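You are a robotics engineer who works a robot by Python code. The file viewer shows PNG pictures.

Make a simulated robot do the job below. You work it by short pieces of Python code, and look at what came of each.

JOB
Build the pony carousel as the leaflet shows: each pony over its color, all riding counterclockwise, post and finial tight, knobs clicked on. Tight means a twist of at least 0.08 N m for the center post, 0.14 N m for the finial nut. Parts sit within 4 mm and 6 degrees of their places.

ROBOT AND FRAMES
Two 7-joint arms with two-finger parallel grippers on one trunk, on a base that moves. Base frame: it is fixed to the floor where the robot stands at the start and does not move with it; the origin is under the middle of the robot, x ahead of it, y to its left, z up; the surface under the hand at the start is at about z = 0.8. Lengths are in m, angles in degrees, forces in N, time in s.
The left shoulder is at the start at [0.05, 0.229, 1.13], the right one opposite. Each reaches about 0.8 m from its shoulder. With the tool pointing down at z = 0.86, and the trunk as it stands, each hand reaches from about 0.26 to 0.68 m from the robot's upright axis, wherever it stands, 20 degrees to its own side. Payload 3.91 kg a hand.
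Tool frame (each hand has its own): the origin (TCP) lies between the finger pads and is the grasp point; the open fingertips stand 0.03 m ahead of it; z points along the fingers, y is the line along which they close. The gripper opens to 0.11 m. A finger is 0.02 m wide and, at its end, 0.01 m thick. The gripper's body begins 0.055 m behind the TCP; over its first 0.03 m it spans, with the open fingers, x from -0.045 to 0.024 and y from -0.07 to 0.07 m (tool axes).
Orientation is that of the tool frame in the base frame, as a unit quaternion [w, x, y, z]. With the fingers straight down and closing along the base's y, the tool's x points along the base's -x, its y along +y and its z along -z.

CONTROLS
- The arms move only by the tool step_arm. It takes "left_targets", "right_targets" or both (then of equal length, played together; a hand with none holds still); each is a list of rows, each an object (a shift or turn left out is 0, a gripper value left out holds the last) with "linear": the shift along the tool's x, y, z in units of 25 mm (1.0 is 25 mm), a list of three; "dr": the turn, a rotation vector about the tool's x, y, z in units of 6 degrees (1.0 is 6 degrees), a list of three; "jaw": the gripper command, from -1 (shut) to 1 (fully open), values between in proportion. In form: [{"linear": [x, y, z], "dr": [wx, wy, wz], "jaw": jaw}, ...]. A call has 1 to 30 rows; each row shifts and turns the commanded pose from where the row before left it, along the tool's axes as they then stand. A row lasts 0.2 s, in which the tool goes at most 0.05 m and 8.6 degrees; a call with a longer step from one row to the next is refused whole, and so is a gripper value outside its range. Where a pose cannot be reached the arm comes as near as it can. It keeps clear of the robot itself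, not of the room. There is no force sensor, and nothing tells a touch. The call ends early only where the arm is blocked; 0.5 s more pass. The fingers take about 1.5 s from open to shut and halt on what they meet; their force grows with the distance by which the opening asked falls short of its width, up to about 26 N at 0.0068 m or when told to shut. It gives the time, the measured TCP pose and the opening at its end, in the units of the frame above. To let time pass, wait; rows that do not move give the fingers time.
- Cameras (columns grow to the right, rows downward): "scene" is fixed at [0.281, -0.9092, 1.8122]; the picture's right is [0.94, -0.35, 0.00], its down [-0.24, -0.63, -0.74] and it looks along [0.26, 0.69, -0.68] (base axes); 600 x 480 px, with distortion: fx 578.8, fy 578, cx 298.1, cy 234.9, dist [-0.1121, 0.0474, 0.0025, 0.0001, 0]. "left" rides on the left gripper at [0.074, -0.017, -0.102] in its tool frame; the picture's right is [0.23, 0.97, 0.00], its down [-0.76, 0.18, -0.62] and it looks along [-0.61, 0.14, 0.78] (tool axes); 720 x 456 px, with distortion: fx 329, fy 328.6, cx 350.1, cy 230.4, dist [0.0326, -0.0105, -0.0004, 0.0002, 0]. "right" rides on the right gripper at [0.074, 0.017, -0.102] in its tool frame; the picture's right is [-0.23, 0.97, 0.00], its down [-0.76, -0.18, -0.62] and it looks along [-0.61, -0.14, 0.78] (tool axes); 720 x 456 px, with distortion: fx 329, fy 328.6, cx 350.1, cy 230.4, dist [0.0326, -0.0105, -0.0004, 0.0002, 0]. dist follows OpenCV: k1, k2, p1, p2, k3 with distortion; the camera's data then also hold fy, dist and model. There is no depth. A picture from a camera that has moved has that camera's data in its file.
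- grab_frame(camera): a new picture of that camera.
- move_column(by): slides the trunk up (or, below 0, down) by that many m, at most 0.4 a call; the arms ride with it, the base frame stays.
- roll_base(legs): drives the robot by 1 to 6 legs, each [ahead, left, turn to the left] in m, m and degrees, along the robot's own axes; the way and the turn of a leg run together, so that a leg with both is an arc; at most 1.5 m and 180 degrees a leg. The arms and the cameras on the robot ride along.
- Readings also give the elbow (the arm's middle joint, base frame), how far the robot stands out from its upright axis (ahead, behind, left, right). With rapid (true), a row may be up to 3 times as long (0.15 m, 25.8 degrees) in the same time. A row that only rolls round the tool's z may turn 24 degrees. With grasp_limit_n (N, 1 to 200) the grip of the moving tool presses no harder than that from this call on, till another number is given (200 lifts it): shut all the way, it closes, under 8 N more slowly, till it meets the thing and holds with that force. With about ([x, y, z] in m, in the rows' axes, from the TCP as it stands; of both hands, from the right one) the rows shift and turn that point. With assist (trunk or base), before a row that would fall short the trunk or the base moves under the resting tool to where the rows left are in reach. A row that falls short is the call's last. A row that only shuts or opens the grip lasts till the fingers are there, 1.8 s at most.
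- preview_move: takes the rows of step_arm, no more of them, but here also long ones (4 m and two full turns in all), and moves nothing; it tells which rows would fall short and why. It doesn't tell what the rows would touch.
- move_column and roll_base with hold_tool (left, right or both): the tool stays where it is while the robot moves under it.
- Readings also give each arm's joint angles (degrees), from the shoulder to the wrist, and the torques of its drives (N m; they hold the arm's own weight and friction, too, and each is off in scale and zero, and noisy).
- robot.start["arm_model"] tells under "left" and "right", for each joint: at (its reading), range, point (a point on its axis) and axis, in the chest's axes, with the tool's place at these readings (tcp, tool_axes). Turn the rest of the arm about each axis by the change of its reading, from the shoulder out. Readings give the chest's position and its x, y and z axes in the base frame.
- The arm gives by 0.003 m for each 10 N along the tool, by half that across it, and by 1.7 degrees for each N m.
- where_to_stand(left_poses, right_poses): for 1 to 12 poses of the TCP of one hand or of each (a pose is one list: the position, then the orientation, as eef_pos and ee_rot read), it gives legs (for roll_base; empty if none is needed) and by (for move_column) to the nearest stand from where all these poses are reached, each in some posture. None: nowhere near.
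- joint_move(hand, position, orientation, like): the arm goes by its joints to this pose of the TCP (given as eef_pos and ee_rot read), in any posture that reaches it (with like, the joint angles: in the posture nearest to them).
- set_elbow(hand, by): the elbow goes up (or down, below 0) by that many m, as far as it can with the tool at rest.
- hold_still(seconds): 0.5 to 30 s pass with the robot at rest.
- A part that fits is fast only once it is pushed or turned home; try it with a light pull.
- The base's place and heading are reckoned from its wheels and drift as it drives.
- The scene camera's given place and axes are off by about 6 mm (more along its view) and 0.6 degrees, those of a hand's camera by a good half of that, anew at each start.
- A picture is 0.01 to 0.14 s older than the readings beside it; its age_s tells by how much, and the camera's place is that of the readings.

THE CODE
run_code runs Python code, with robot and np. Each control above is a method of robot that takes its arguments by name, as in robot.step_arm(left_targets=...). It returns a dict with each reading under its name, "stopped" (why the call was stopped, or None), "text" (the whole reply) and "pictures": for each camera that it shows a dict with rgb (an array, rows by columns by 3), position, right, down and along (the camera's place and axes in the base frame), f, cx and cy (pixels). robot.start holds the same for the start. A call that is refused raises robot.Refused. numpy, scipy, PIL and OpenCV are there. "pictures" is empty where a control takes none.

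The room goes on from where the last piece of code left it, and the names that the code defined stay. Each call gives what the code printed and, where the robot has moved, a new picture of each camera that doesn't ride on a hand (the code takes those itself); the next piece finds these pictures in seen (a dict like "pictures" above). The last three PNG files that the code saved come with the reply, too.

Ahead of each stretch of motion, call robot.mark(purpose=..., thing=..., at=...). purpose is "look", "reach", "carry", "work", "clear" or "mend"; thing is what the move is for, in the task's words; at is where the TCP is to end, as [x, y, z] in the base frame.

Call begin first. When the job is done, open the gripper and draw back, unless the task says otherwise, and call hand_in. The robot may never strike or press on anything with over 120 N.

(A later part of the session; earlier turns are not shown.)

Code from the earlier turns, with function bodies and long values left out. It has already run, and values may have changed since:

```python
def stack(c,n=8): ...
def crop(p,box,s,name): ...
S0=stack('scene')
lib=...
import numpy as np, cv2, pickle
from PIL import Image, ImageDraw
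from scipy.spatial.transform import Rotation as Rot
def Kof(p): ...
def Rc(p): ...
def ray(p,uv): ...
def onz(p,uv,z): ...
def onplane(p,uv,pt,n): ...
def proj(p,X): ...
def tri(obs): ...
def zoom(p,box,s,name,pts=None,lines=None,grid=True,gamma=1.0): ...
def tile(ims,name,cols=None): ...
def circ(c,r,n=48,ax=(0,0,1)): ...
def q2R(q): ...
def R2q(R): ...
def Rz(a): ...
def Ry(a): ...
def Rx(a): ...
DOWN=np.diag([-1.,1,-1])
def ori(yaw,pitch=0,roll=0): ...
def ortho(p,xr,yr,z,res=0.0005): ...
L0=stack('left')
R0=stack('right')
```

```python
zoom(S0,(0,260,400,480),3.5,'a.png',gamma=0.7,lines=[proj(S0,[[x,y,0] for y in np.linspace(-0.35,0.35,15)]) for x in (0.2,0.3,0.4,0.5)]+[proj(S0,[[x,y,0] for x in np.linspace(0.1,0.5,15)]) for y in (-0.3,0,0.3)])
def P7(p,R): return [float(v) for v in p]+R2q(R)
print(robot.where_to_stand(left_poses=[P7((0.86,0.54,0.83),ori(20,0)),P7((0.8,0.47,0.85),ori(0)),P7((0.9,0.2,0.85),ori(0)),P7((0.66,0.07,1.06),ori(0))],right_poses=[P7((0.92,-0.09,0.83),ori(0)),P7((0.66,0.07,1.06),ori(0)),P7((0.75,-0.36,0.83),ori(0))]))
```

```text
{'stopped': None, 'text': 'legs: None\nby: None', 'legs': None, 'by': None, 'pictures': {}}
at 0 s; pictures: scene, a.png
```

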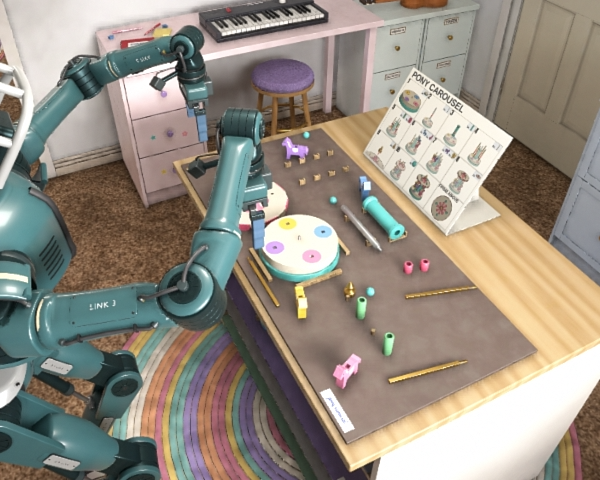

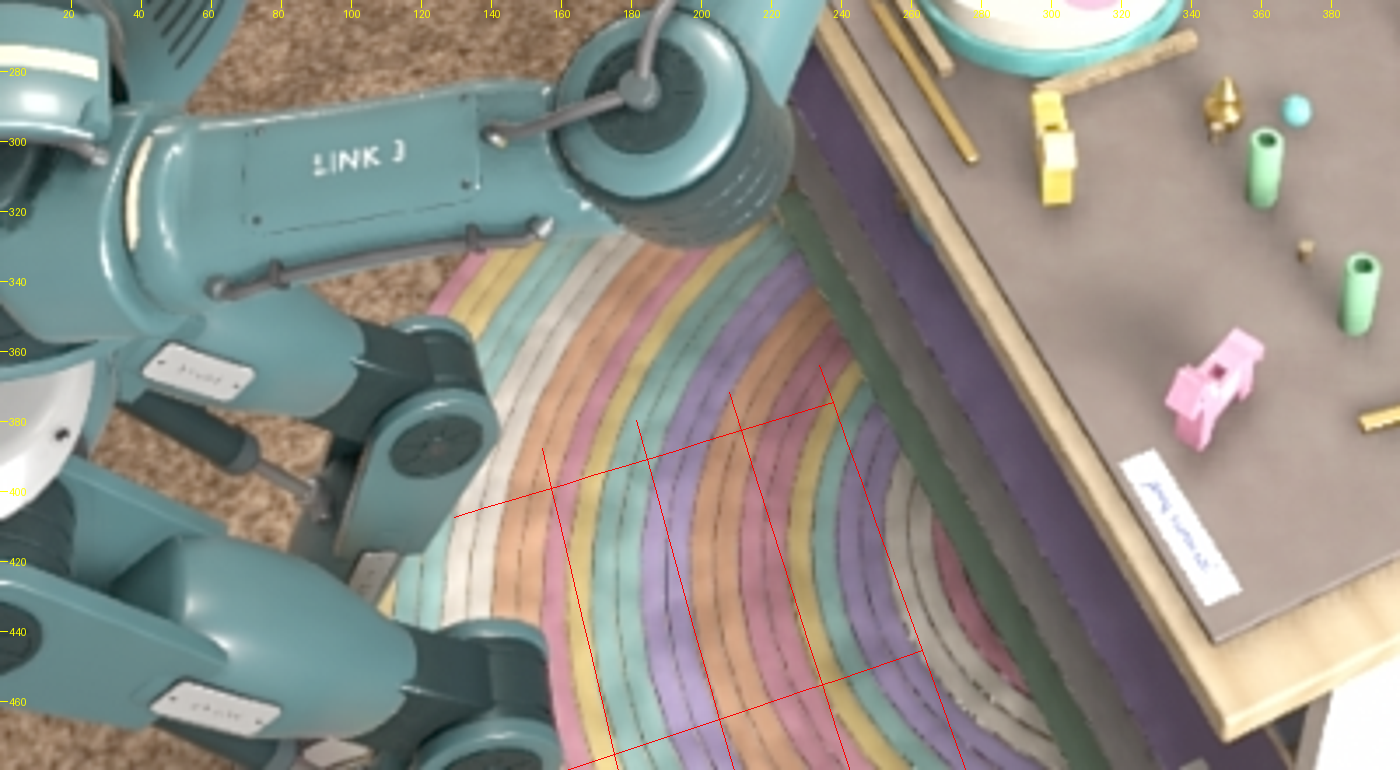

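```python
for y in (0.08,0.12,0.16): print(onplane(S0,(142,385),(0,y,0),(0,1,0)), onplane(S0,(157,455),(0,-y,0),(0,1,0)))
for z in (0.1,0.3,0.5): print('shelf',onz(S0,(260,393),z),onz(S0,(300,474),z),onz(S0,(222,320),z))
kin=r'''
AM=robot.start['arm_model']
def _ax(h): 
    a=np.array(AM[h]['axis']); return a/np.linalg.norm(a,axis=1)[:,None]
AX={h:_ax(h) for h in AM}; PT={h:np.array(AM[h]['point']) for h in AM}; Q0={h:np.array(AM[h]['at']) for h in AM}; RG={h:np.array(AM[h]['range']) for h in AM}
def _rot(a,t):
    K=np.array([[0,-a[2],a[1]],[a[2],0,-a[0]],[-a[1],a[0],0]]); return np.eye(3)+np.sin(t)*K+(1-np.cos(t))*K@K
def fk(h,q,full=False):
    R=np.eye(3); t=np.zeros(3); ax=[]; pts=[]
    for i in range(7):
        a=R@AX[h][i]; p=R@PT[h][i]+t; ax.append(a); pts.append(p)
        Ri=_rot(a,np.radians(q[i]-Q0[h][i])); R=Ri@R; t=Ri@(t-p)+p
    tcp=R@np.array(AM[h]['tcp'])+t; Rt=R@np.array(AM[h]['tool_axes']).T
    return (tcp,Rt,np.array(ax),np.array(pts)) if full else (tcp,Rt)
def ik(h,p,R,q,iters=80,margin=1.0):
    q=np.array(q,float)
    for _ in range(iters):
        t,Rt,ax,pts=fk(h,q,True)
        e=np.r_[p-t,0.2*Rot.from_matrix(R@Rt.T).as_rotvec()]
        if np.linalg.norm(e)<2e-4: break
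        J=np.r_[np.cross(ax,t-pts).T,0.2*ax.T]
        free=np.ones(7,bool)
        for k in range(3):
            Jf=J*free; dq=np.degrees(Jf.T@np.linalg.solve(Jf@Jf.T+1e-4*np.eye(6),e))
            m=np.abs(dq).max()
            if m>15: dq*=15/m
            bad=((q+dq<RG[h][:,0]+margin)&(dq<0)&(q<RG[h][:,0]+margin+1e-6))|((q+dq>RG[h][:,1]-margin)&(dq>0)&(q>RG[h][:,1]-margin-1e-6))
            if not bad.any(): break
            free&=~bad
        q=np.clip(q+dq,RG[h][:,0]+margin,RG[h][:,1]-margin)
    return q,np.linalg.norm(e)
'''
open('kin.py','w').write(kin); exec(kin)
for h in AM:
    t,R,ax,pts=fk(h,[0,0,0,0,0,0,0],True); print(h,t,R,'\n',ax,'\n',pts)
```

```text
[0.1869 0.08   0.419 ] [ 0.1785 -0.08    0.307 ]
[0.1831 0.12   0.3627] [ 0.1835 -0.12    0.3796]
[0.1792 0.16   0.3064] [ 0.1884 -0.16    0.4522]
shelf [0.5379 0.1363 0.1   ] [ 0.5632 -0.1784  0.1   ] [0.5014 0.488  0.1   ]
shelf [0.5079 0.0141 0.3   ] [ 0.5302 -0.2638  0.3   ] [0.4757 0.3248 0.3   ]
shelf [ 0.4779 -0.108   0.5   ] [ 0.4973 -0.3491  0.5   ] [0.4499 0.1616 0.5   ]
left [ 0.05   0.229 -0.8  ] [[-1.      0.0001 -0.0001]
 [ 0.0001  1.      0.    ]
 [ 0.0001  0.     -1.    ]] 
 [[ 0.     -1.      0.    ]
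 [ 1.      0.     -0.0001]
 [ 0.     -0.0001  1.    ]
 [-0.     -1.     -0.    ]
 [ 0.0001 -0.0001  1.    ]
 [-0.0001 -1.      0.    ]
 [ 0.0001 -0.      1.    ]] 
 [[ 0.05    0.1646  0.    ]
 [ 0.05    0.229   0.    ]
 [ 0.05    0.229  -0.093 ]
 [ 0.07    0.2291 -0.31  ]
 [ 0.05    0.2291 -0.4061]
 [ 0.05    0.2291 -0.61  ]
 [ 0.05    0.2291 -0.665 ]]
right [ 0.0499 -0.229  -0.7999] [[-1.      0.0001 -0.0002]
 [ 0.0001  1.     -0.0001]
 [ 0.0002 -0.0001 -1.    ]] 
 [[ 0.     -1.      0.    ]
 [-1.      0.      0.0001]
 [-0.0001  0.     -1.    ]
 [-0.0001 -1.      0.0001]
 [-0.0001 -0.0001 -1.    ]
 [-0.0001 -1.      0.0001]
 [-0.0002 -0.0001 -1.    ]] 
 [[ 0.05   -0.1646  0.    ]
 [ 0.05   -0.229   0.    ]
 [ 0.05   -0.229  -0.093 ]
 [ 0.07   -0.2289 -0.31  ]
 [ 0.05   -0.229  -0.406 ]
 [ 0.05   -0.229  -0.6099]
 [ 0.0499 -0.229  -0.6649]]
at 0 s; pictures: none, as the robot has not moved
```

```python
BL=onz(S0,(363,152.5),0.803); BR=onz(S0,(446.5,235),0.803); print(BL,BR,np.linalg.norm(BL-BR))
u=(BR-BL)/np.linalg.norm(BR-BL)
TL=onplane(S0,(413.5,67),BL,u); TR=onplane(S0,(513,137),BR,u); print(TL,TR,np.linalg.norm(TL-BL))
mot=r'''
from scipy.spatial.transform import Slerp
import time
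ST={'r':robot.start}
CMD={}; JAW={'left':1.0,'right':1.0}
def meas(h,r=None):
    r=r or ST['r']; return np.array(r[h+'_eef_pos']),q2R(r[h+'_ee_rot'])
def sync(hs=('left','right')):
    for h in hs: CMD[h]=meas(h)
def upd(r):
    if 'left_eef_pos' in r: ST['r']=r
    return r
def show(r=None,hs=('left','right')):
    r=r or ST['r']
    print('t',r['time'],'stopped',r['stopped'],'chest',r['chest position'])
    for h in hs:
        p,R=meas(h,r); s=''
        if h in CMD: s=' err mm %s deg %s'%(np.round((p-CMD[h][0])*1e3,1),np.round(np.degrees(Rot.from_matrix(R@CMD[h][1].T).as_rotvec()),2))
        print(' ',h,p,'z',np.round(R[:,2],3),'gap',r[h+'_finger_gap'],s,'\n     q',r[h+'_joint angles'],'tq',r[h+'_joint torques'])
def gap2jaw(g): return float(np.clip(g/0.055-1,-1,1))
def W(p=None,R=None,g=None,v=0.04,w=8.0,n=None): return dict(p=None if p is None else np.array(p,float),R=R,g=g,v=v,w=w,n=n)
def plan(h,wps,start=None,jaw=None):
    """world waypoints -> list of (p,R,jaw)"""
    p,R=start or CMD[h]; j=JAW[h] if jaw is None else jaw; out=[]
    for w in wps:
        p1=p if w['p'] is None else w['p']; R1=R if w['R'] is None else w['R']
        rv=Rot.from_matrix(R.T@R1).as_rotvec()
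        n=max(1,int(np.ceil(max(np.linalg.norm(p1-p)/w['v'],np.degrees(np.linalg.norm(rv))/w['w'])-1e-6)))
        if w['n']: n=max(n,w['n'])
        if w['g'] is not None: j=gap2jaw(w['g'])
        for k in range(1,n+1):
            out.append((p+(p1-p)*k/n,R@Rot.from_rotvec(rv*k/n).as_matrix(),j))
        p,R=p1,R1
    return out
def torows(start,seq):
    p,R=start; rows=[]
    for p1,R1,j in seq:
        rows.append({'linear':[float(x) for x in R.T@(p1-p)/0.025],'dr':[float(x) for x in np.degrees(Rot.from_matrix(R.T@R1).as_rotvec())/6],'jaw':float(j)})
        p,R=p1,R1
    return rows
def chest(r=None):
    r=r or ST['r']; return np.array(r['chest position']),np.array(r['chest axes']).T
def simq(h,seq,q=None,ch=None):
    c,C=ch or chest(); q=np.array(ST['r'][h+'_joint angles']) if q is None else q; qs=[]; es=[]
    for p,R,_ in seq:
        q,e=ik(h,C.T@(p-c),C.T@R,q); qs.append(q); es.append(e)
    return np.array(qs),np.array(es)
def preview(left=None,right=None):
    kw={}
    for h,w in (('left',left),('right',right)):
        if w:
            seq=plan(h,w)
            if len(seq)>30: seq=[seq[int(round(i))] for i in np.linspace(0,len(seq)-1,30)]
            r=robot.preview_move(**{h+'_targets':torows(CMD[h],seq)}); print(h,len(seq),r['text'])
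LOG=[]
def go(left=None,right=None,quiet=False,**kw):
    seqs={h:(plan(h,w) if isinstance(w[0],dict) else list(w)) for h,w in (('left',left),('right',right)) if w}
    N=max(len(s) for s in seqs.values())
    for h in seqs: seqs[h]+= [seqs[h][-1]]*(N-len(seqs[h]))
    for a in range(0,N,30):
        args={h+'_targets':torows(CMD[h],s[a:a+30]) for h,s in seqs.items()}
        r=upd(robot.step_arm(**args,**kw)); LOG.append(r['text'])
        for h,s in seqs.items():
            e=s[a:a+30][-1]; CMD[h]=(e[0],e[1]); JAW[h]=e[2]
        if r['stopped']:
            print('STOPPED',r['text']); sync(list(seqs)); break
    if not quiet: show(r,list(seqs))
    return r
PICS={}
def snap(c,name=None,n=4):
    ims=[]
    for i in range(n):
        r=robot.grab_frame(camera=c); p=r['pictures'][c]; ims.append(p['rgb'].astype(np.float32))
    upd(r)
    q=dict(p); q['rgb']=np.clip(np.mean(ims,0)+.5,0,255).astype(np.uint8); q['cam']=c; q['time']=ST['r']['time']
    q['tool']={h:meas(h) for h in ('left','right')}; q['gap']={h:ST['r'][h+'_finger_gap'] for h in ('left','right')}
    q['nom']=(np.array(p['position']),Rc(p))
    if name: PICS[name]=q
    if 'recal' in globals(): recal(q)
    return q
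'''
open('mot.py','w').write(mot); exec(mot); sync()
print(robot.grab_frame(camera='left').keys())
# reach table for candidate stand
def reach(h,p,R,stand,z=1.13,tries=12):
    C=Rz(stand[2]); c=np.array([stand[0],stand[1],z]); rng=np.random.default_rng(0); best=9
    for k in range(tries):
        q0=Q0[h] if k==0 else rng.uniform(RG[h][:,0],RG[h][:,1])
        q,e=ik(h,C.T@(np.array(p)-c),C.T@R,q0,margin=3); best=min(best,e)
        if e<1e-3: return np.round(q)
    return round(best,3)
for stand in [(0.23,0.06,5),(0.23,0.09,5)]:
    print(stand)
    for nm,h,p,R in [('knob','left',(0.875,0.54,0.83),ori(20,25)),('purple','left',(0.8,0.47,0.85),ori(0)),('blue','left',(0.91,0.2,0.85),ori(0,30)),('pinksp','right',(0.92,-0.09,0.83),ori(0,20)),('top','right',(0.66,0.07,1.06),ori(30)),('top','left',(0.66,0.07,1.06),ori(-30)),('pole','right',(0.78,-0.36,0.83),ori(0,0))]:
        print(' ',nm,h,reach(h,p,R,stand))
```

```text
[0.9862 0.3954 0.803 ] [ 1.0283 -0.0196  0.803 ] 0.4171148225046855
[1.1346 0.4105 1.0569] [ 1.1732 -0.0049  1.0635] 0.2944993460611741
dict_keys(['stopped', 'text', 'taken', 'pictures'])
(0.23, 0.06, 5)
  knob left [  75.   33.  -83.   33. -103.   55. -162.]
  purple left [  95.   -5.  128.   47. -122.  -67.  -39.]
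  blue left [  78.    9.  -89.   48. -118.   57. -139.]
  pinksp right [  74.   21.  -81.   48. -115.   66. -145.]
  top right [  93.   17.  -72.   94.  -86.  109. -127.]
  top left [ 100.    9.  -80.   86.  -81.  102. -136.]
  pole right [  69.   59.  -77.   67.  -98.   81. -168.]
(0.23, 0.09, 5)
  knob left [  75.   34.  -85.   41. -107.   56. -154.]
  purple left [  79.   35.  -87.   51.  -95.   82. -169.]
  blue left [  78.    5.  -90.   44. -118.   57. -137.]
  pinksp right [  74.   25.  -80.   50. -114.   65. -147.]
  top right [  92.   22.  -71.   98.  -85.  109. -128.]
  top left [ 100.    3.  -81.   82.  -81.  101. -135.]
  pole right [  98.    7.  129.   63. -119.  -60.  -53.]
at 0 s; pictures: none, as the robot has not moved
```

```python
PICS['S0']=S0; PICS['L0']=L0; PICS['R0']=R0
for q,c in ((S0,'scene'),(L0,'left'),(R0,'right')):
    q['cam']=c; q['tool']={h:meas(h) for h in ('left','right')}; q['nom']=(np.array(q['position']),Rc(q)); q['time']=0; q['gap']={'left':0.11,'right':0.11}
robot.mark(purpose='reach',thing='stand at the table within reach of the carousel parts',at=[0.70,0.43,1.10])
r=upd(robot.roll_base(legs=[[0.245,0.06,5]])); print(r['text']); sync()
L1=snap('left','L1'); R1=snap('right','R1'); S1=snap('scene','S1')
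zoom(L1,(0,0,720,340),2,'a.png'); zoom(R1,(0,0,720,340),2,'b.png')
```

```text
time: 2.1
left_eef_pos: [0.6973, 0.4189, 1.0984]
left_ee_rot: [0.0, -0.038, 0.999, -0.001]
left_finger_gap: 0.11
left_joint angles: [102.4, 52.8, -78.8, 86.3, -83.4, 111.3, -144.4]
left_joint torques: [13.74, -1.03, 6.18, -0.53, 0.0, 0.06, 0.01]
left_elbow: [0.4499, 0.5444, 1.1773]
right_eef_pos: [0.7344, 0.0092, 1.1145]
right_ee_rot: [-0.001, -0.037, 0.999, 0.0]
right_finger_gap: 0.11
right_joint angles: [99.0, 21.1, -70.6, 79.6, -85.3, 113.6, -119.0]
right_joint torques: [12.73, 0.53, 7.08, -1.07, 0.09, -0.03, 0.03]
right_elbow: [0.6039, -0.2309, 1.1862]
trunk travel left (down, up): [-0.35, 0.153]
robot x, y, heading: [0.2377, 0.0674, 4.0]
stands out: [0.538, 0.295, 0.53, 0.394]
chest position: [0.2377, 0.0639, 1.1305]
chest axes: [[0.9972, 0.0753, -0.0003], [-0.0753, 0.9972, -0.0001], [0.0002, 0.0001, 1.0]]
at 2 s; pictures: scene, a.png, b.png
```

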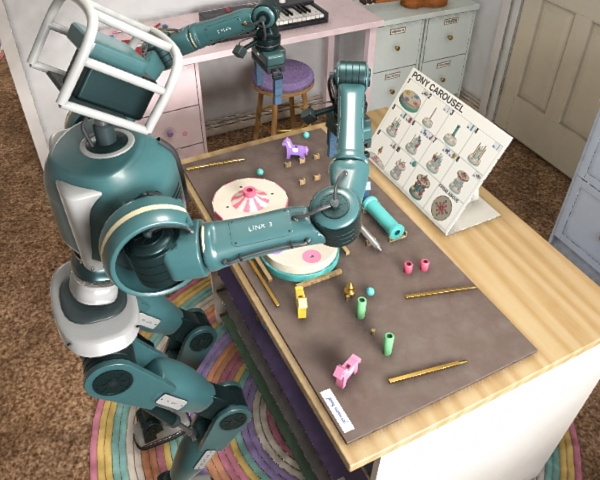

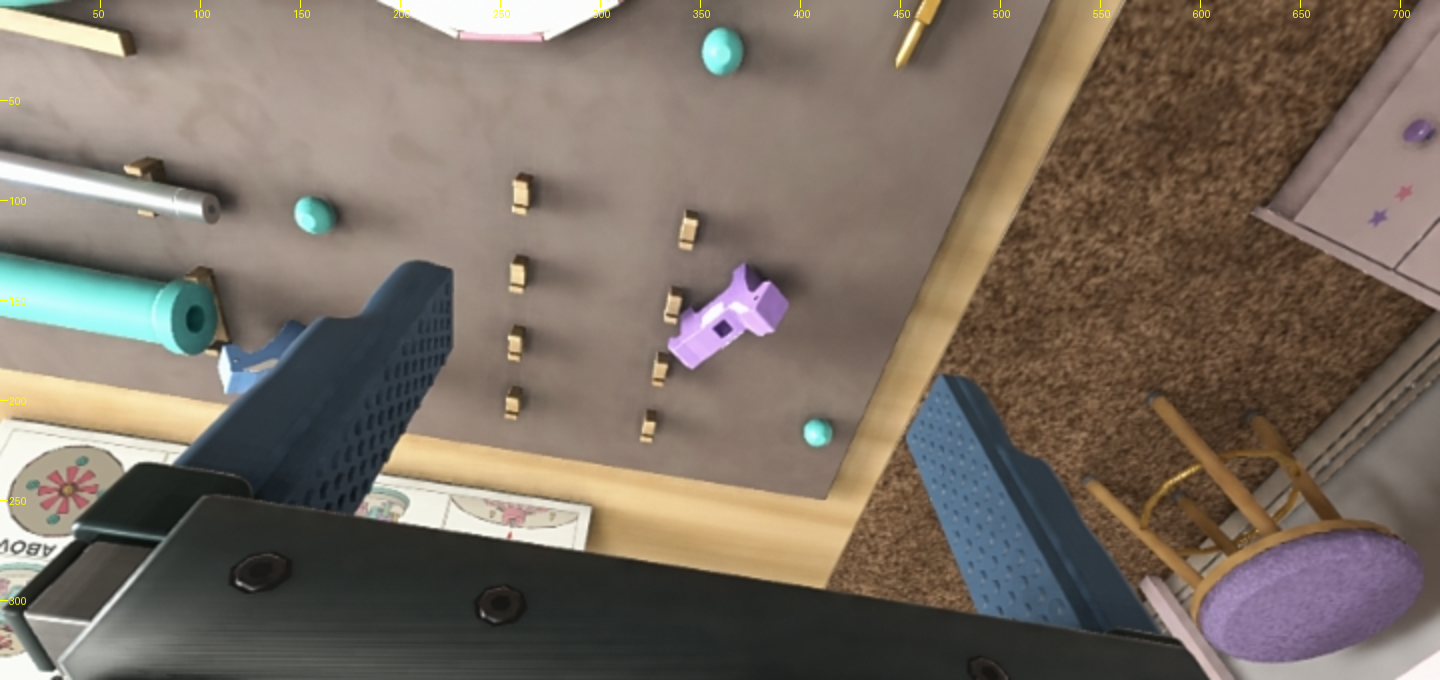

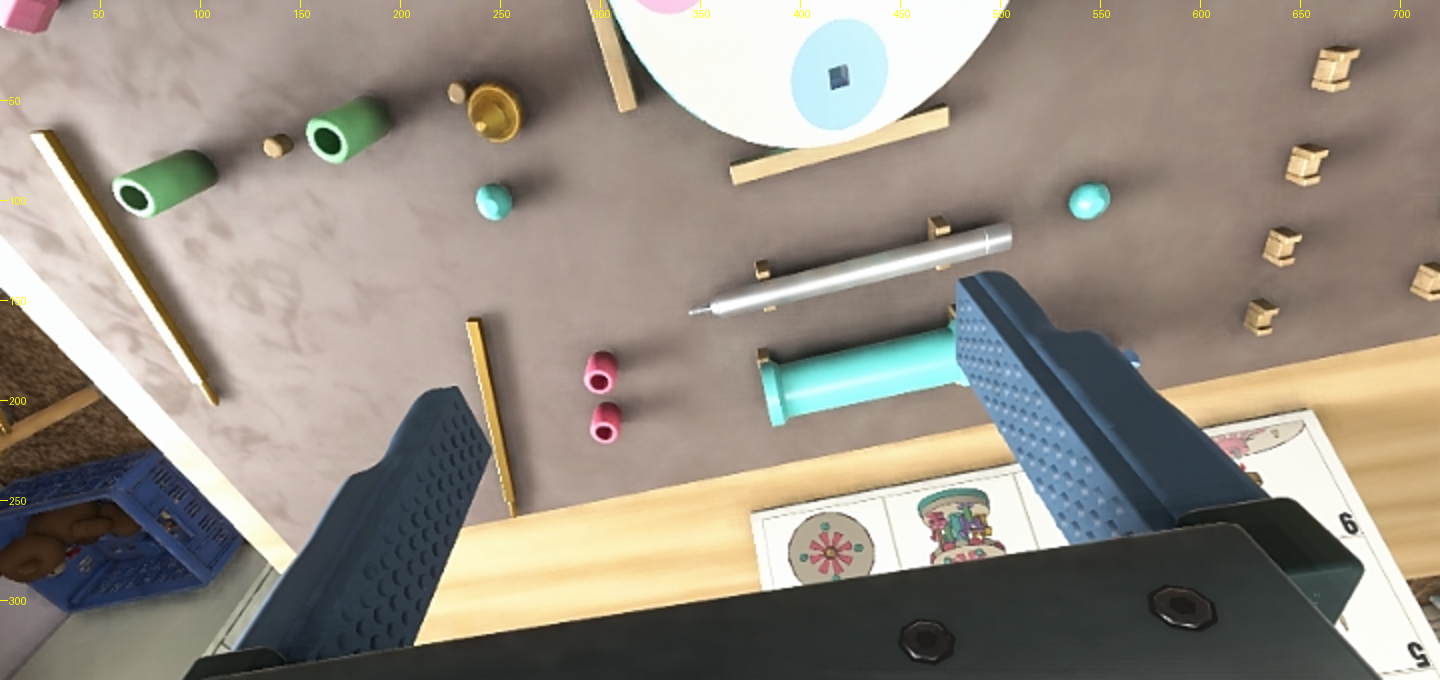

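```python
MOUNT0={}
for h,q in (('left',L1),('right',R1)):
    p,R=q['tool'][h]; MOUNT0[h]=(R.T@(q['nom'][0]-p),R.T@q['nom'][1]); print(h,MOUNT0[h])
def vcam(h,p,R):
    t,M=(MOUNT if 'MOUNT' in globals() else MOUNT0)[h]; C=R@M
    q={k:L1[k] for k in ('f','fy','cx','cy','dist')}; q.update(position=np.array(p)+R@t,right=C[:,0],down=C[:,1],along=C[:,2]); return q
LC=np.array([BL,BR,TR,TL])
for p,R in [((0.92,0.22,1.06),ori(0,35,-8)),((0.93,0.22,1.07),ori(0,42,-8)),((0.93,0.22,1.07),ori(0,42,8)),((0.93,0.22,1.06),ori(-8,45,0))]:
    print(np.round(proj(vcam('left',p,R),LC)).tolist()); preview(left=[W(p,R)])
```

```text
left (array([ 0.0729, -0.0177, -0.1016]), array([[ 0.2266, -0.7613, -0.6075],
       [ 0.974 ,  0.1759,  0.1429],
       [-0.0019, -0.6241,  0.7814]]))
right (array([ 0.0735,  0.0175, -0.1011]), array([[-0.2253, -0.7604, -0.6091],
       [ 0.9743, -0.1772, -0.1391],
       [-0.0022, -0.6248,  0.7808]]))
[[566.0, 35.0], [78.0, -152.0], [40.0, 226.0], [454.0, 317.0]]
left 8 every row is in reach
[[616.0, -22.0], [67.0, -249.0], [54.0, 183.0], [464.0, 286.0]]
left 8 every row is in reach
[[618.0, -123.0], [45.0, -126.0], [125.0, 242.0], [523.0, 258.0]]
left 8 every row is in reach
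[[685.0, -118.0], [88.0, -145.0], [143.0, 223.0], [535.0, 278.0]]
left 8 every row is in reach
at 2 s; pictures: scene
```

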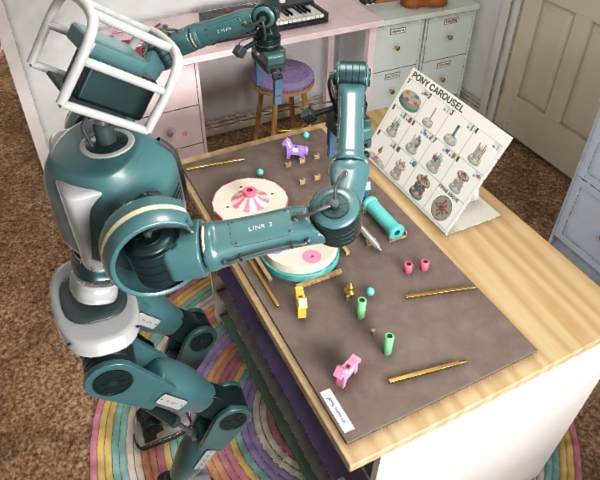

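```python
robot.mark(purpose='look',thing='leaflet',at=[0.92,0.22,1.05])
go(left=[W((0.92,0.22,1.05),ori(5,36,8))])
L2=snap('left','L2',n=8)
im=Image.fromarray(L2['rgb'][:320]).rotate(180).resize((1800,800),Image.LANCZOS); im.save('a.png')
```

```text
t 4.3 stopped None chest [0.2383, 0.0663, 1.1272]
  left [0.9237 0.2229 1.0493] z [ 0.585  0.053 -0.809] gap 0.11  err mm [ 3.7  2.9 -0.7] deg [0.11 0.01 0.03] 
     q [97.1, 15.0, -88.4, 57.2, -111.5, 70.7, -141.8] tq [17.83, -0.53, 5.36, -0.19, -0.32, -0.39, 0.0]
at 4 s; pictures: scene, a.png
```

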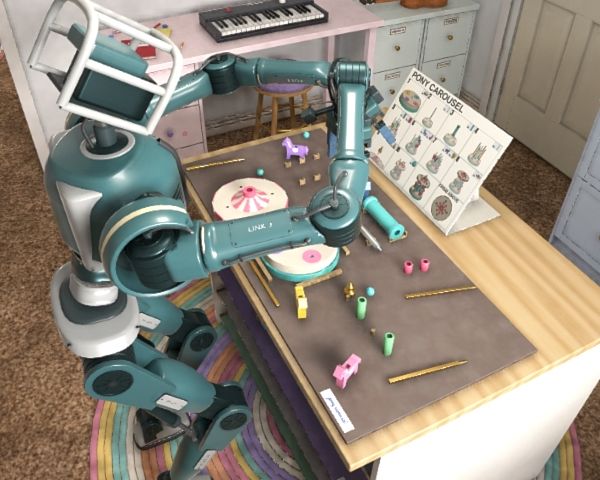

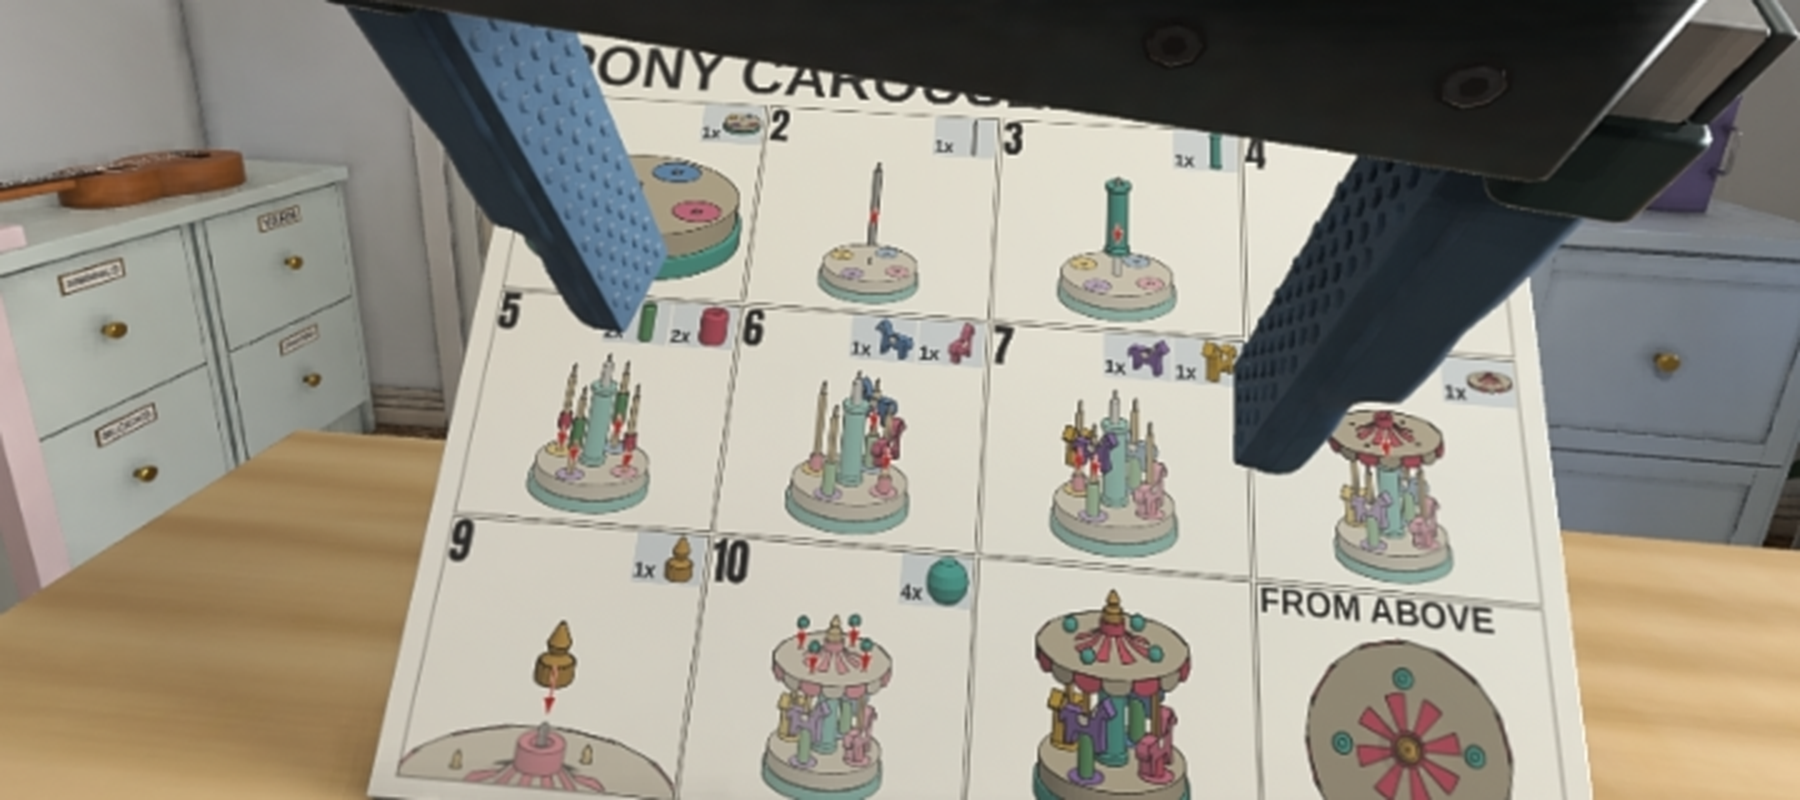

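```python
rot=np.ascontiguousarray(L2['rgb'][:320][::-1,::-1])
zoom(rot,(175,115,400,225),7,'a.png',grid=False); zoom(rot,(395,125,620,240),7,'b.png',grid=False); zoom(rot,(270,215,520,320),7,'c.png',grid=False)
for k in ('L0','L1','L2'):
    q=PICS[k]; p,R=q['tool']['left']; print(k,R.T@(q['nom'][0]-p),np.degrees(Rot.from_matrix(MOUNT0['left'][1].T@R.T@q['nom'][1]).as_rotvec()))
for k in ('R0','R1'):
    q=PICS[k]; p,R=q['tool']['right']; print(k,R.T@(q['nom'][0]-p),np.degrees(Rot.from_matrix(MOUNT0['right'][1].T@R.T@q['nom'][1]).as_rotvec()))
print(LOG[-1])
```

```text
L0 [ 0.0731 -0.0181 -0.1014] [-0.0464 -0.2104  0.0179]
L1 [ 0.0729 -0.0177 -0.1016] [0. 0. 0.]
L2 [ 0.0731 -0.0184 -0.1005] [ 0.0272  0.0341 -0.0677]
R0 [ 0.0721  0.0183 -0.1014] [0.0033 0.0044 0.0784]
R1 [ 0.0735  0.0175 -0.1011] [ 0.  0. -0.]
time: 4.3
left_eef_pos: [0.9237, 0.2229, 1.0493]
left_ee_rot: [0.307, 0.025, 0.951, 0.036]
left_finger_gap: 0.11
left_joint angles: [97.1, 15.0, -88.4, 57.2, -111.5, 70.7, -141.8]
left_joint torques: [17.83, -0.53, 5.36, -0.19, -0.32, -0.39, 0.0]
left_elbow: [0.5685, 0.3819, 1.1654]
right_eef_pos: [0.7345, 0.0096, 1.1148]
right_ee_rot: [-0.001, -0.037, 0.999, 0.0]
right_finger_gap: 0.11
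right_joint angles: [99.2, 20.9, -70.5, 79.4, -85.2, 113.8, -119.1]
right_joint torques: [12.27, 0.28, 7.02, -1.46, 0.07, -0.05, 0.0]
right_elbow: [0.5996, -0.2321, 1.1799]
left joints allow a turn about the tool's z of: [30.0, -330.0]
trunk travel left (down, up): [-0.35, 0.153]
robot x, y, heading: [0.2381, 0.0675, 4.0]
stands out: [0.728, 0.295, 0.354, 0.393]
chest position: [0.2383, 0.0663, 1.1272]
chest axes: [[0.9971, 0.0754, 0.0002], [-0.0754, 0.9971, -0.0003], [-0.0002, 0.0003, 1.0]]
at 4 s; pictures: a.png, b.png, c.png
```

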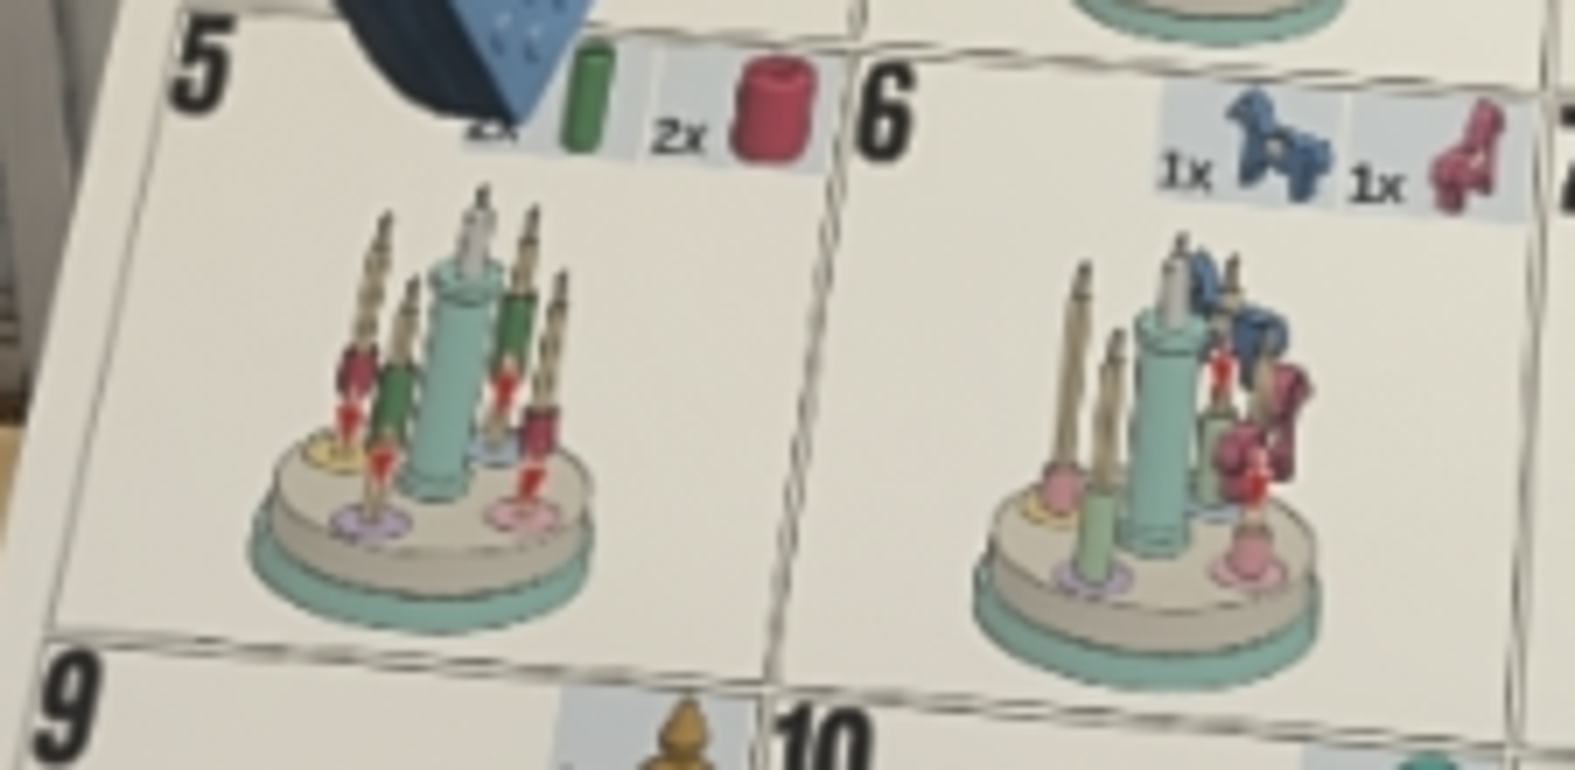

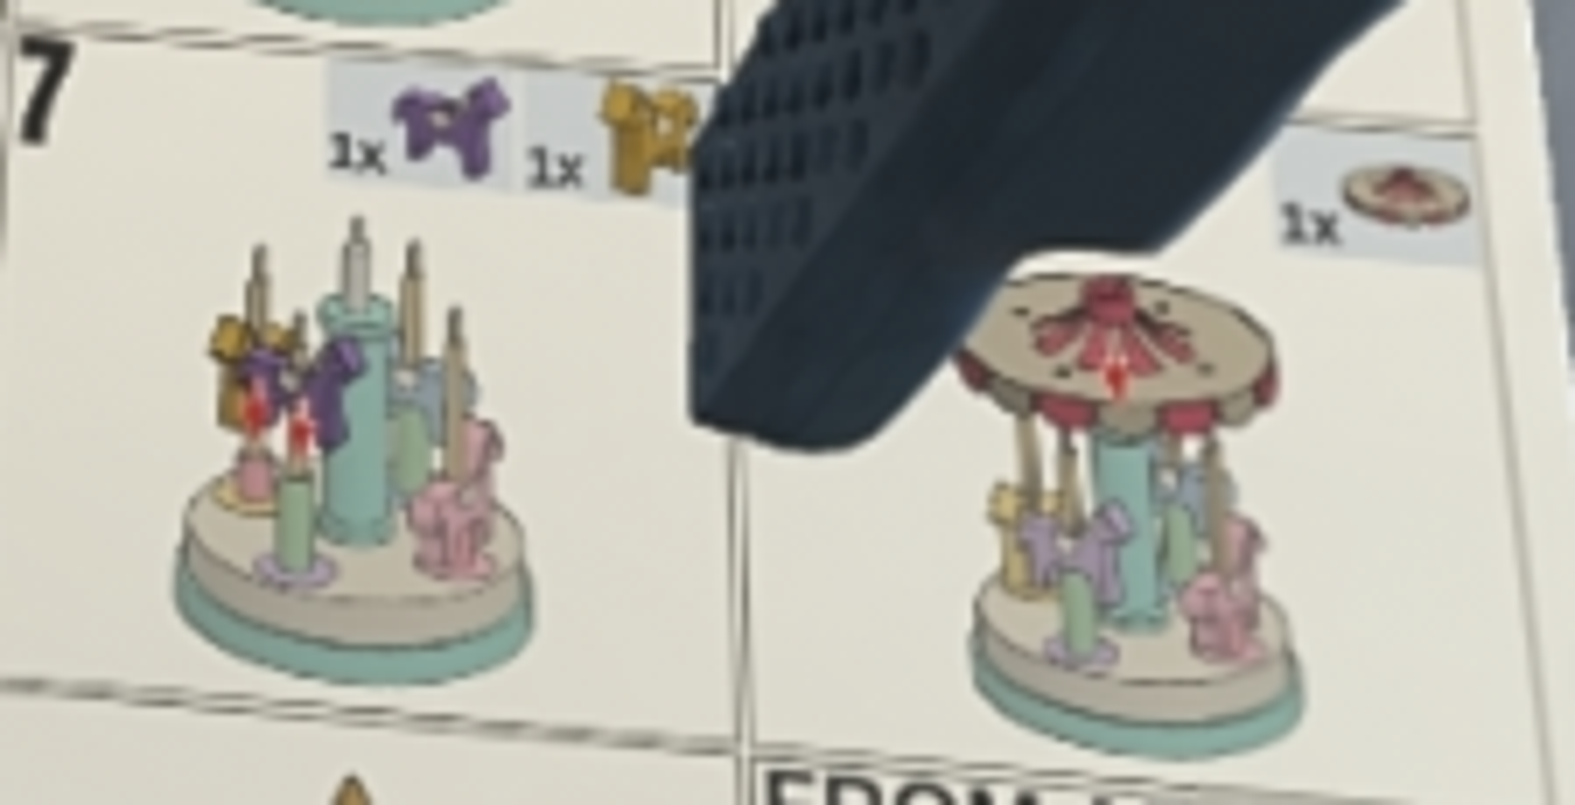

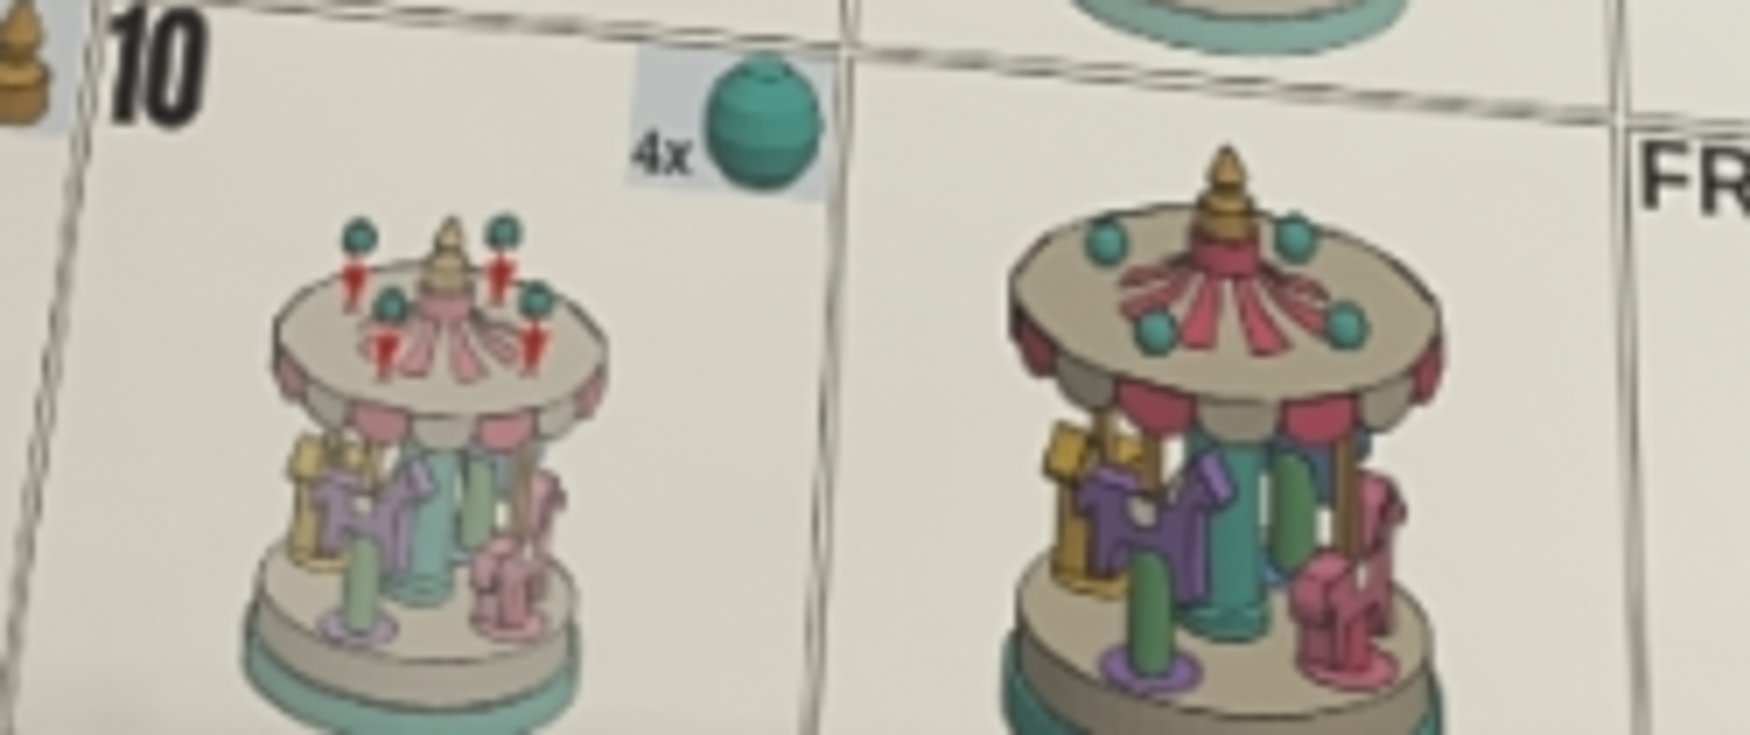

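```python
sync(['left'])
a=zoom(R1,(330,0,570,225),5,None); b=zoom(L1,(0,0,180,225),5,None)
o=Image.new('RGB',(a.width+b.width,a.height)); o.paste(a,(0,0)); o.paste(b,(a.width,0)); o.save('a.png')
ims=[]
for h,q in (('left',L2),('right',PICS['R0'])):
    c=vcam(h,np.zeros(3),np.eye(3))
    for s in (-1,1):
        pts=proj(c,[[0.01,s*0.055,0.03],[-0.01,s*0.055,0.03],[0.01,s*0.055,0],[-0.01,s*0.055,0]]); m=pts[:2].mean(0)
        ims.append(zoom(q,(m[0]-35,m[1]-35,m[0]+35,m[1]+55),6,None,pts=pts,gamma=0.7)); print(h,s,pts[:2].round(1).tolist())
tile(ims,'b.png')
```

```text
left -1 [[226.0, 131.0], [226.3, 173.4]]
left 1 [[473.1, 183.7], [454.6, 218.0]]
right -1 [[226.3, 185.1], [244.8, 219.2]]
right 1 [[473.5, 132.3], [473.3, 174.5]]
at 4 s; pictures: b.png
```

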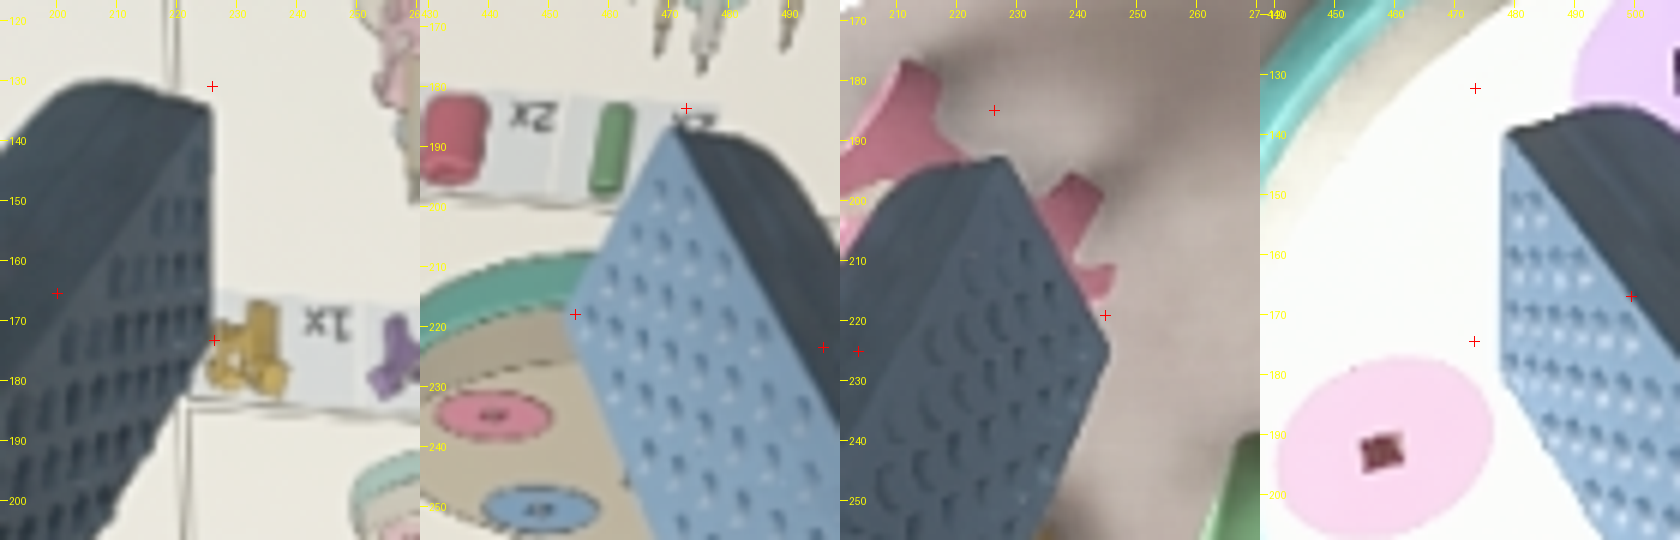

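View /workdir/runs/start0/a.png

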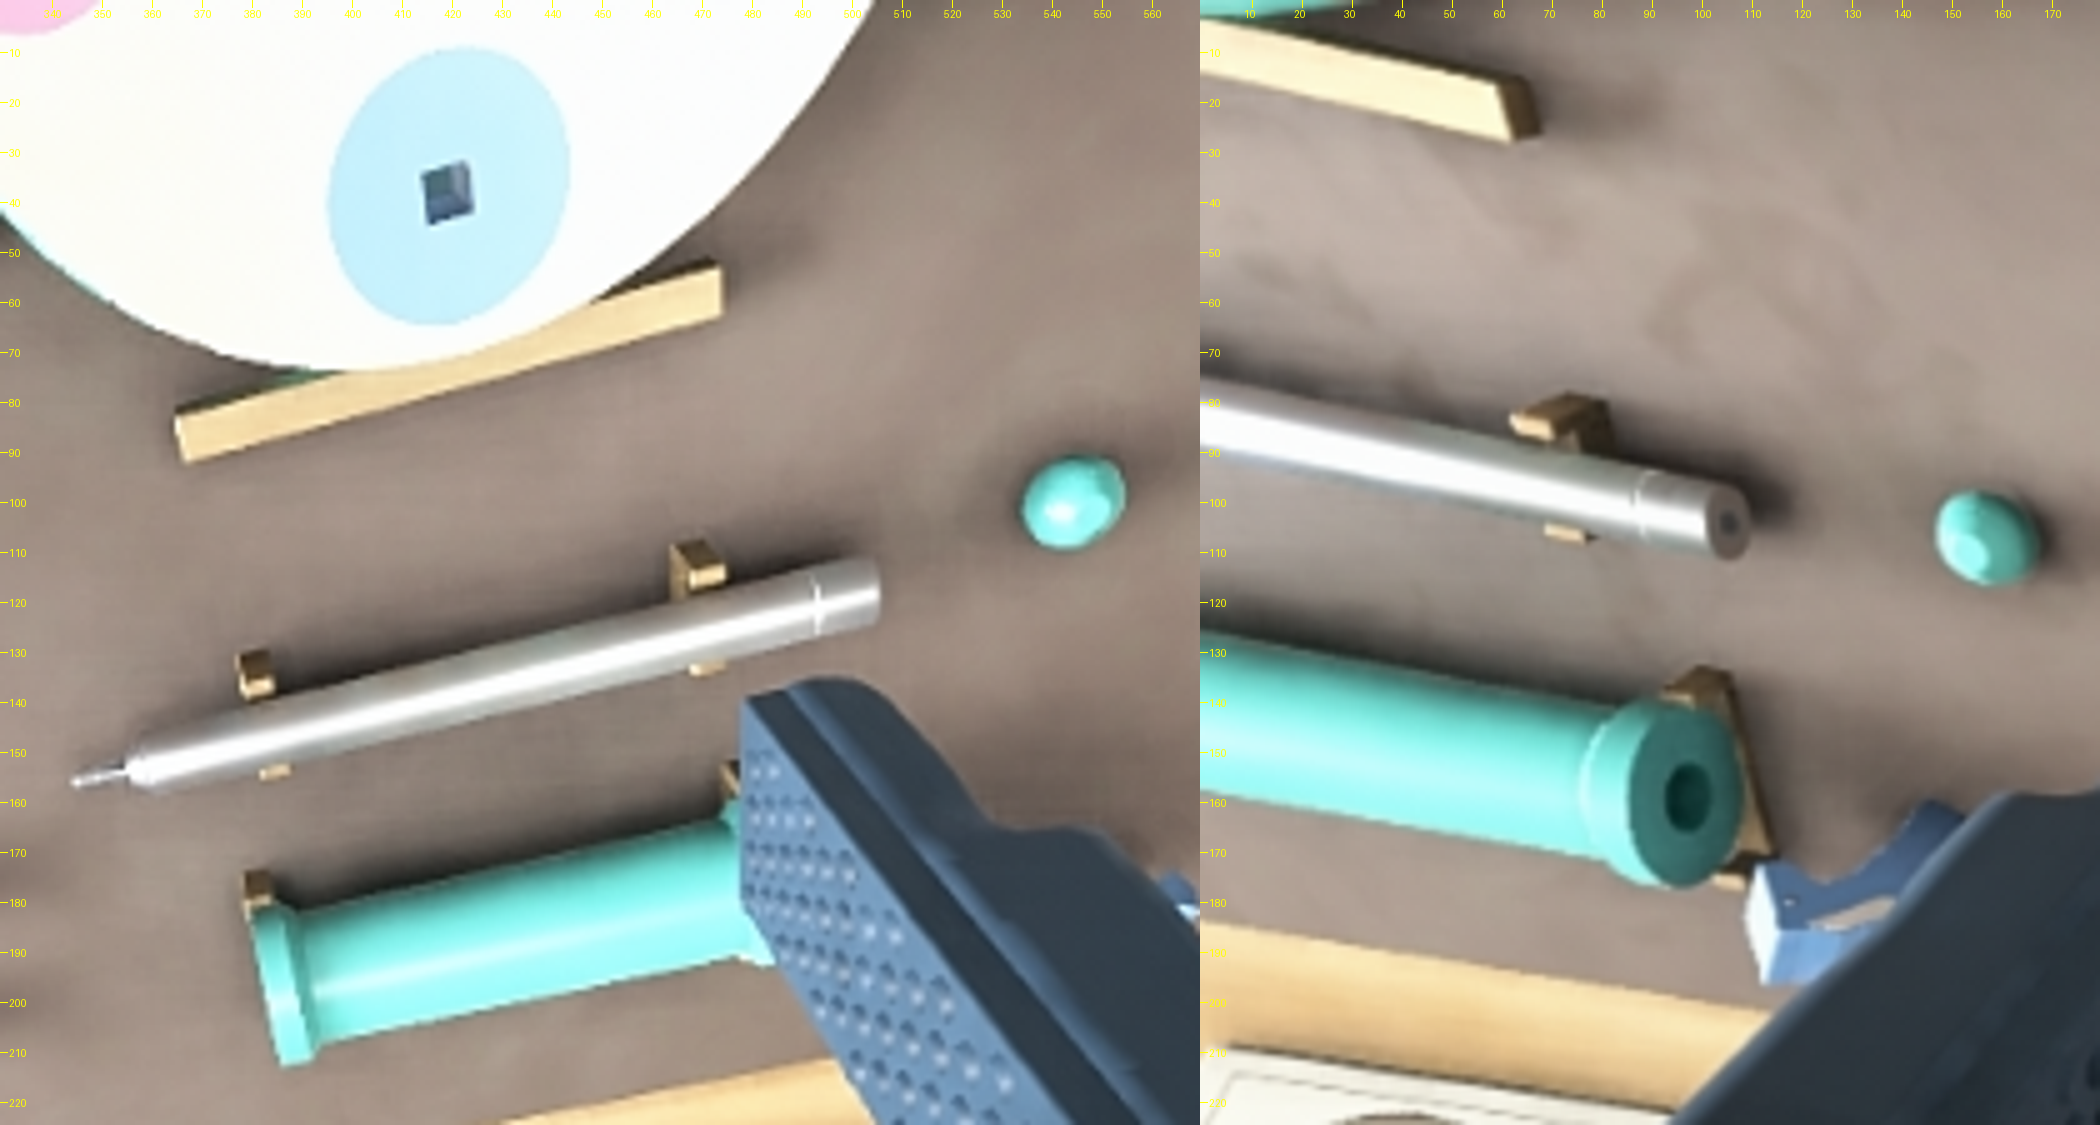

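```python
print(tri([(L1,(105.3,104)),(R1,(503,117.8))]), tri([(R1,(344,155.8)),(S0,(381.5,250.3))]))
TY=5.5  # table yaw
Rpick=Rz(TY)@Ry(-12)@ori(90)
lw=[W((0.82,0.125,0.94),Rpick,g=0.04,w=8.5)]
rw=[W((0.60,-0.06,1.08),ori(40),g=0.05,n=7)]
preview(left=lw,right=rw)
for h,w in (('left',lw),('right',rw)):
    qs,es=simq(h,plan(h,w)); print(h,qs[-1].round(),es.max())
```

```text
(array([0.8227, 0.1771, 0.8292]), [array([-0. ,  2.3]), array([-0.2, -2.1])]) (array([ 0.8463, -0.0154,  0.8101]), [array([-0.3, -4.4]), array([ 2. , -1.1])])
left 12 every row is in reach
right 7 every row is in reach
left [  84.    7.  -80.   64. -109.   89.  -34.] 7.475384037085994e-06
right [  92.   41.  -63.  120.  -74.  113. -134.] 1.340160703045779e-05
at 4 s; pictures: scene
```

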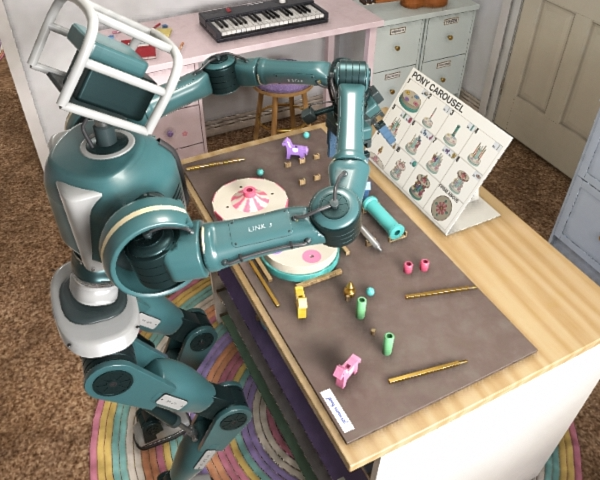

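```python
robot.mark(purpose='reach',thing='center post',at=[0.81,0.11,0.93])
go(left=[W((0.81,0.11,0.93),Rpick,g=0.04,w=8.5)],right=[W((0.60,-0.06,1.08),ori(45),g=0.06,n=7)])
L3=snap('left','L3'); R3=snap('right','R3')
zoom(L3,(0,0,720,340),2,'a.png'); zoom(R3,(0,0,720,340),2,'b.png')
```

```text
t 7.0 stopped None chest [0.2379, 0.0652, 1.1298]
  left [0.8083 0.1083 0.9307] z [ 0.207  0.021 -0.978] gap 0.0404  err mm [-1.7 -1.7  0.7] deg [ 0.08 -0.02 -0.03] 
     q [83.3, 6.3, -81.2, 65.6, -109.9, 88.4, -30.6] tq [16.75, -0.44, 5.69, 0.61, -0.12, -0.01, -0.06]
  right [ 0.6027 -0.0616  1.0781] z [ 0.008  0.001 -1.   ] gap 0.06  err mm [ 2.7 -1.6 -1.9] deg [ 0.07 -0.47  0.03] 
     q [108.0, 45.2, -82.4, 119.6, -68.9, 100.9, -143.5] tq [8.59, -0.57, 6.79, -2.78, 0.08, -0.03, 0.02]
at 7 s; pictures: scene, a.png, b.png
```

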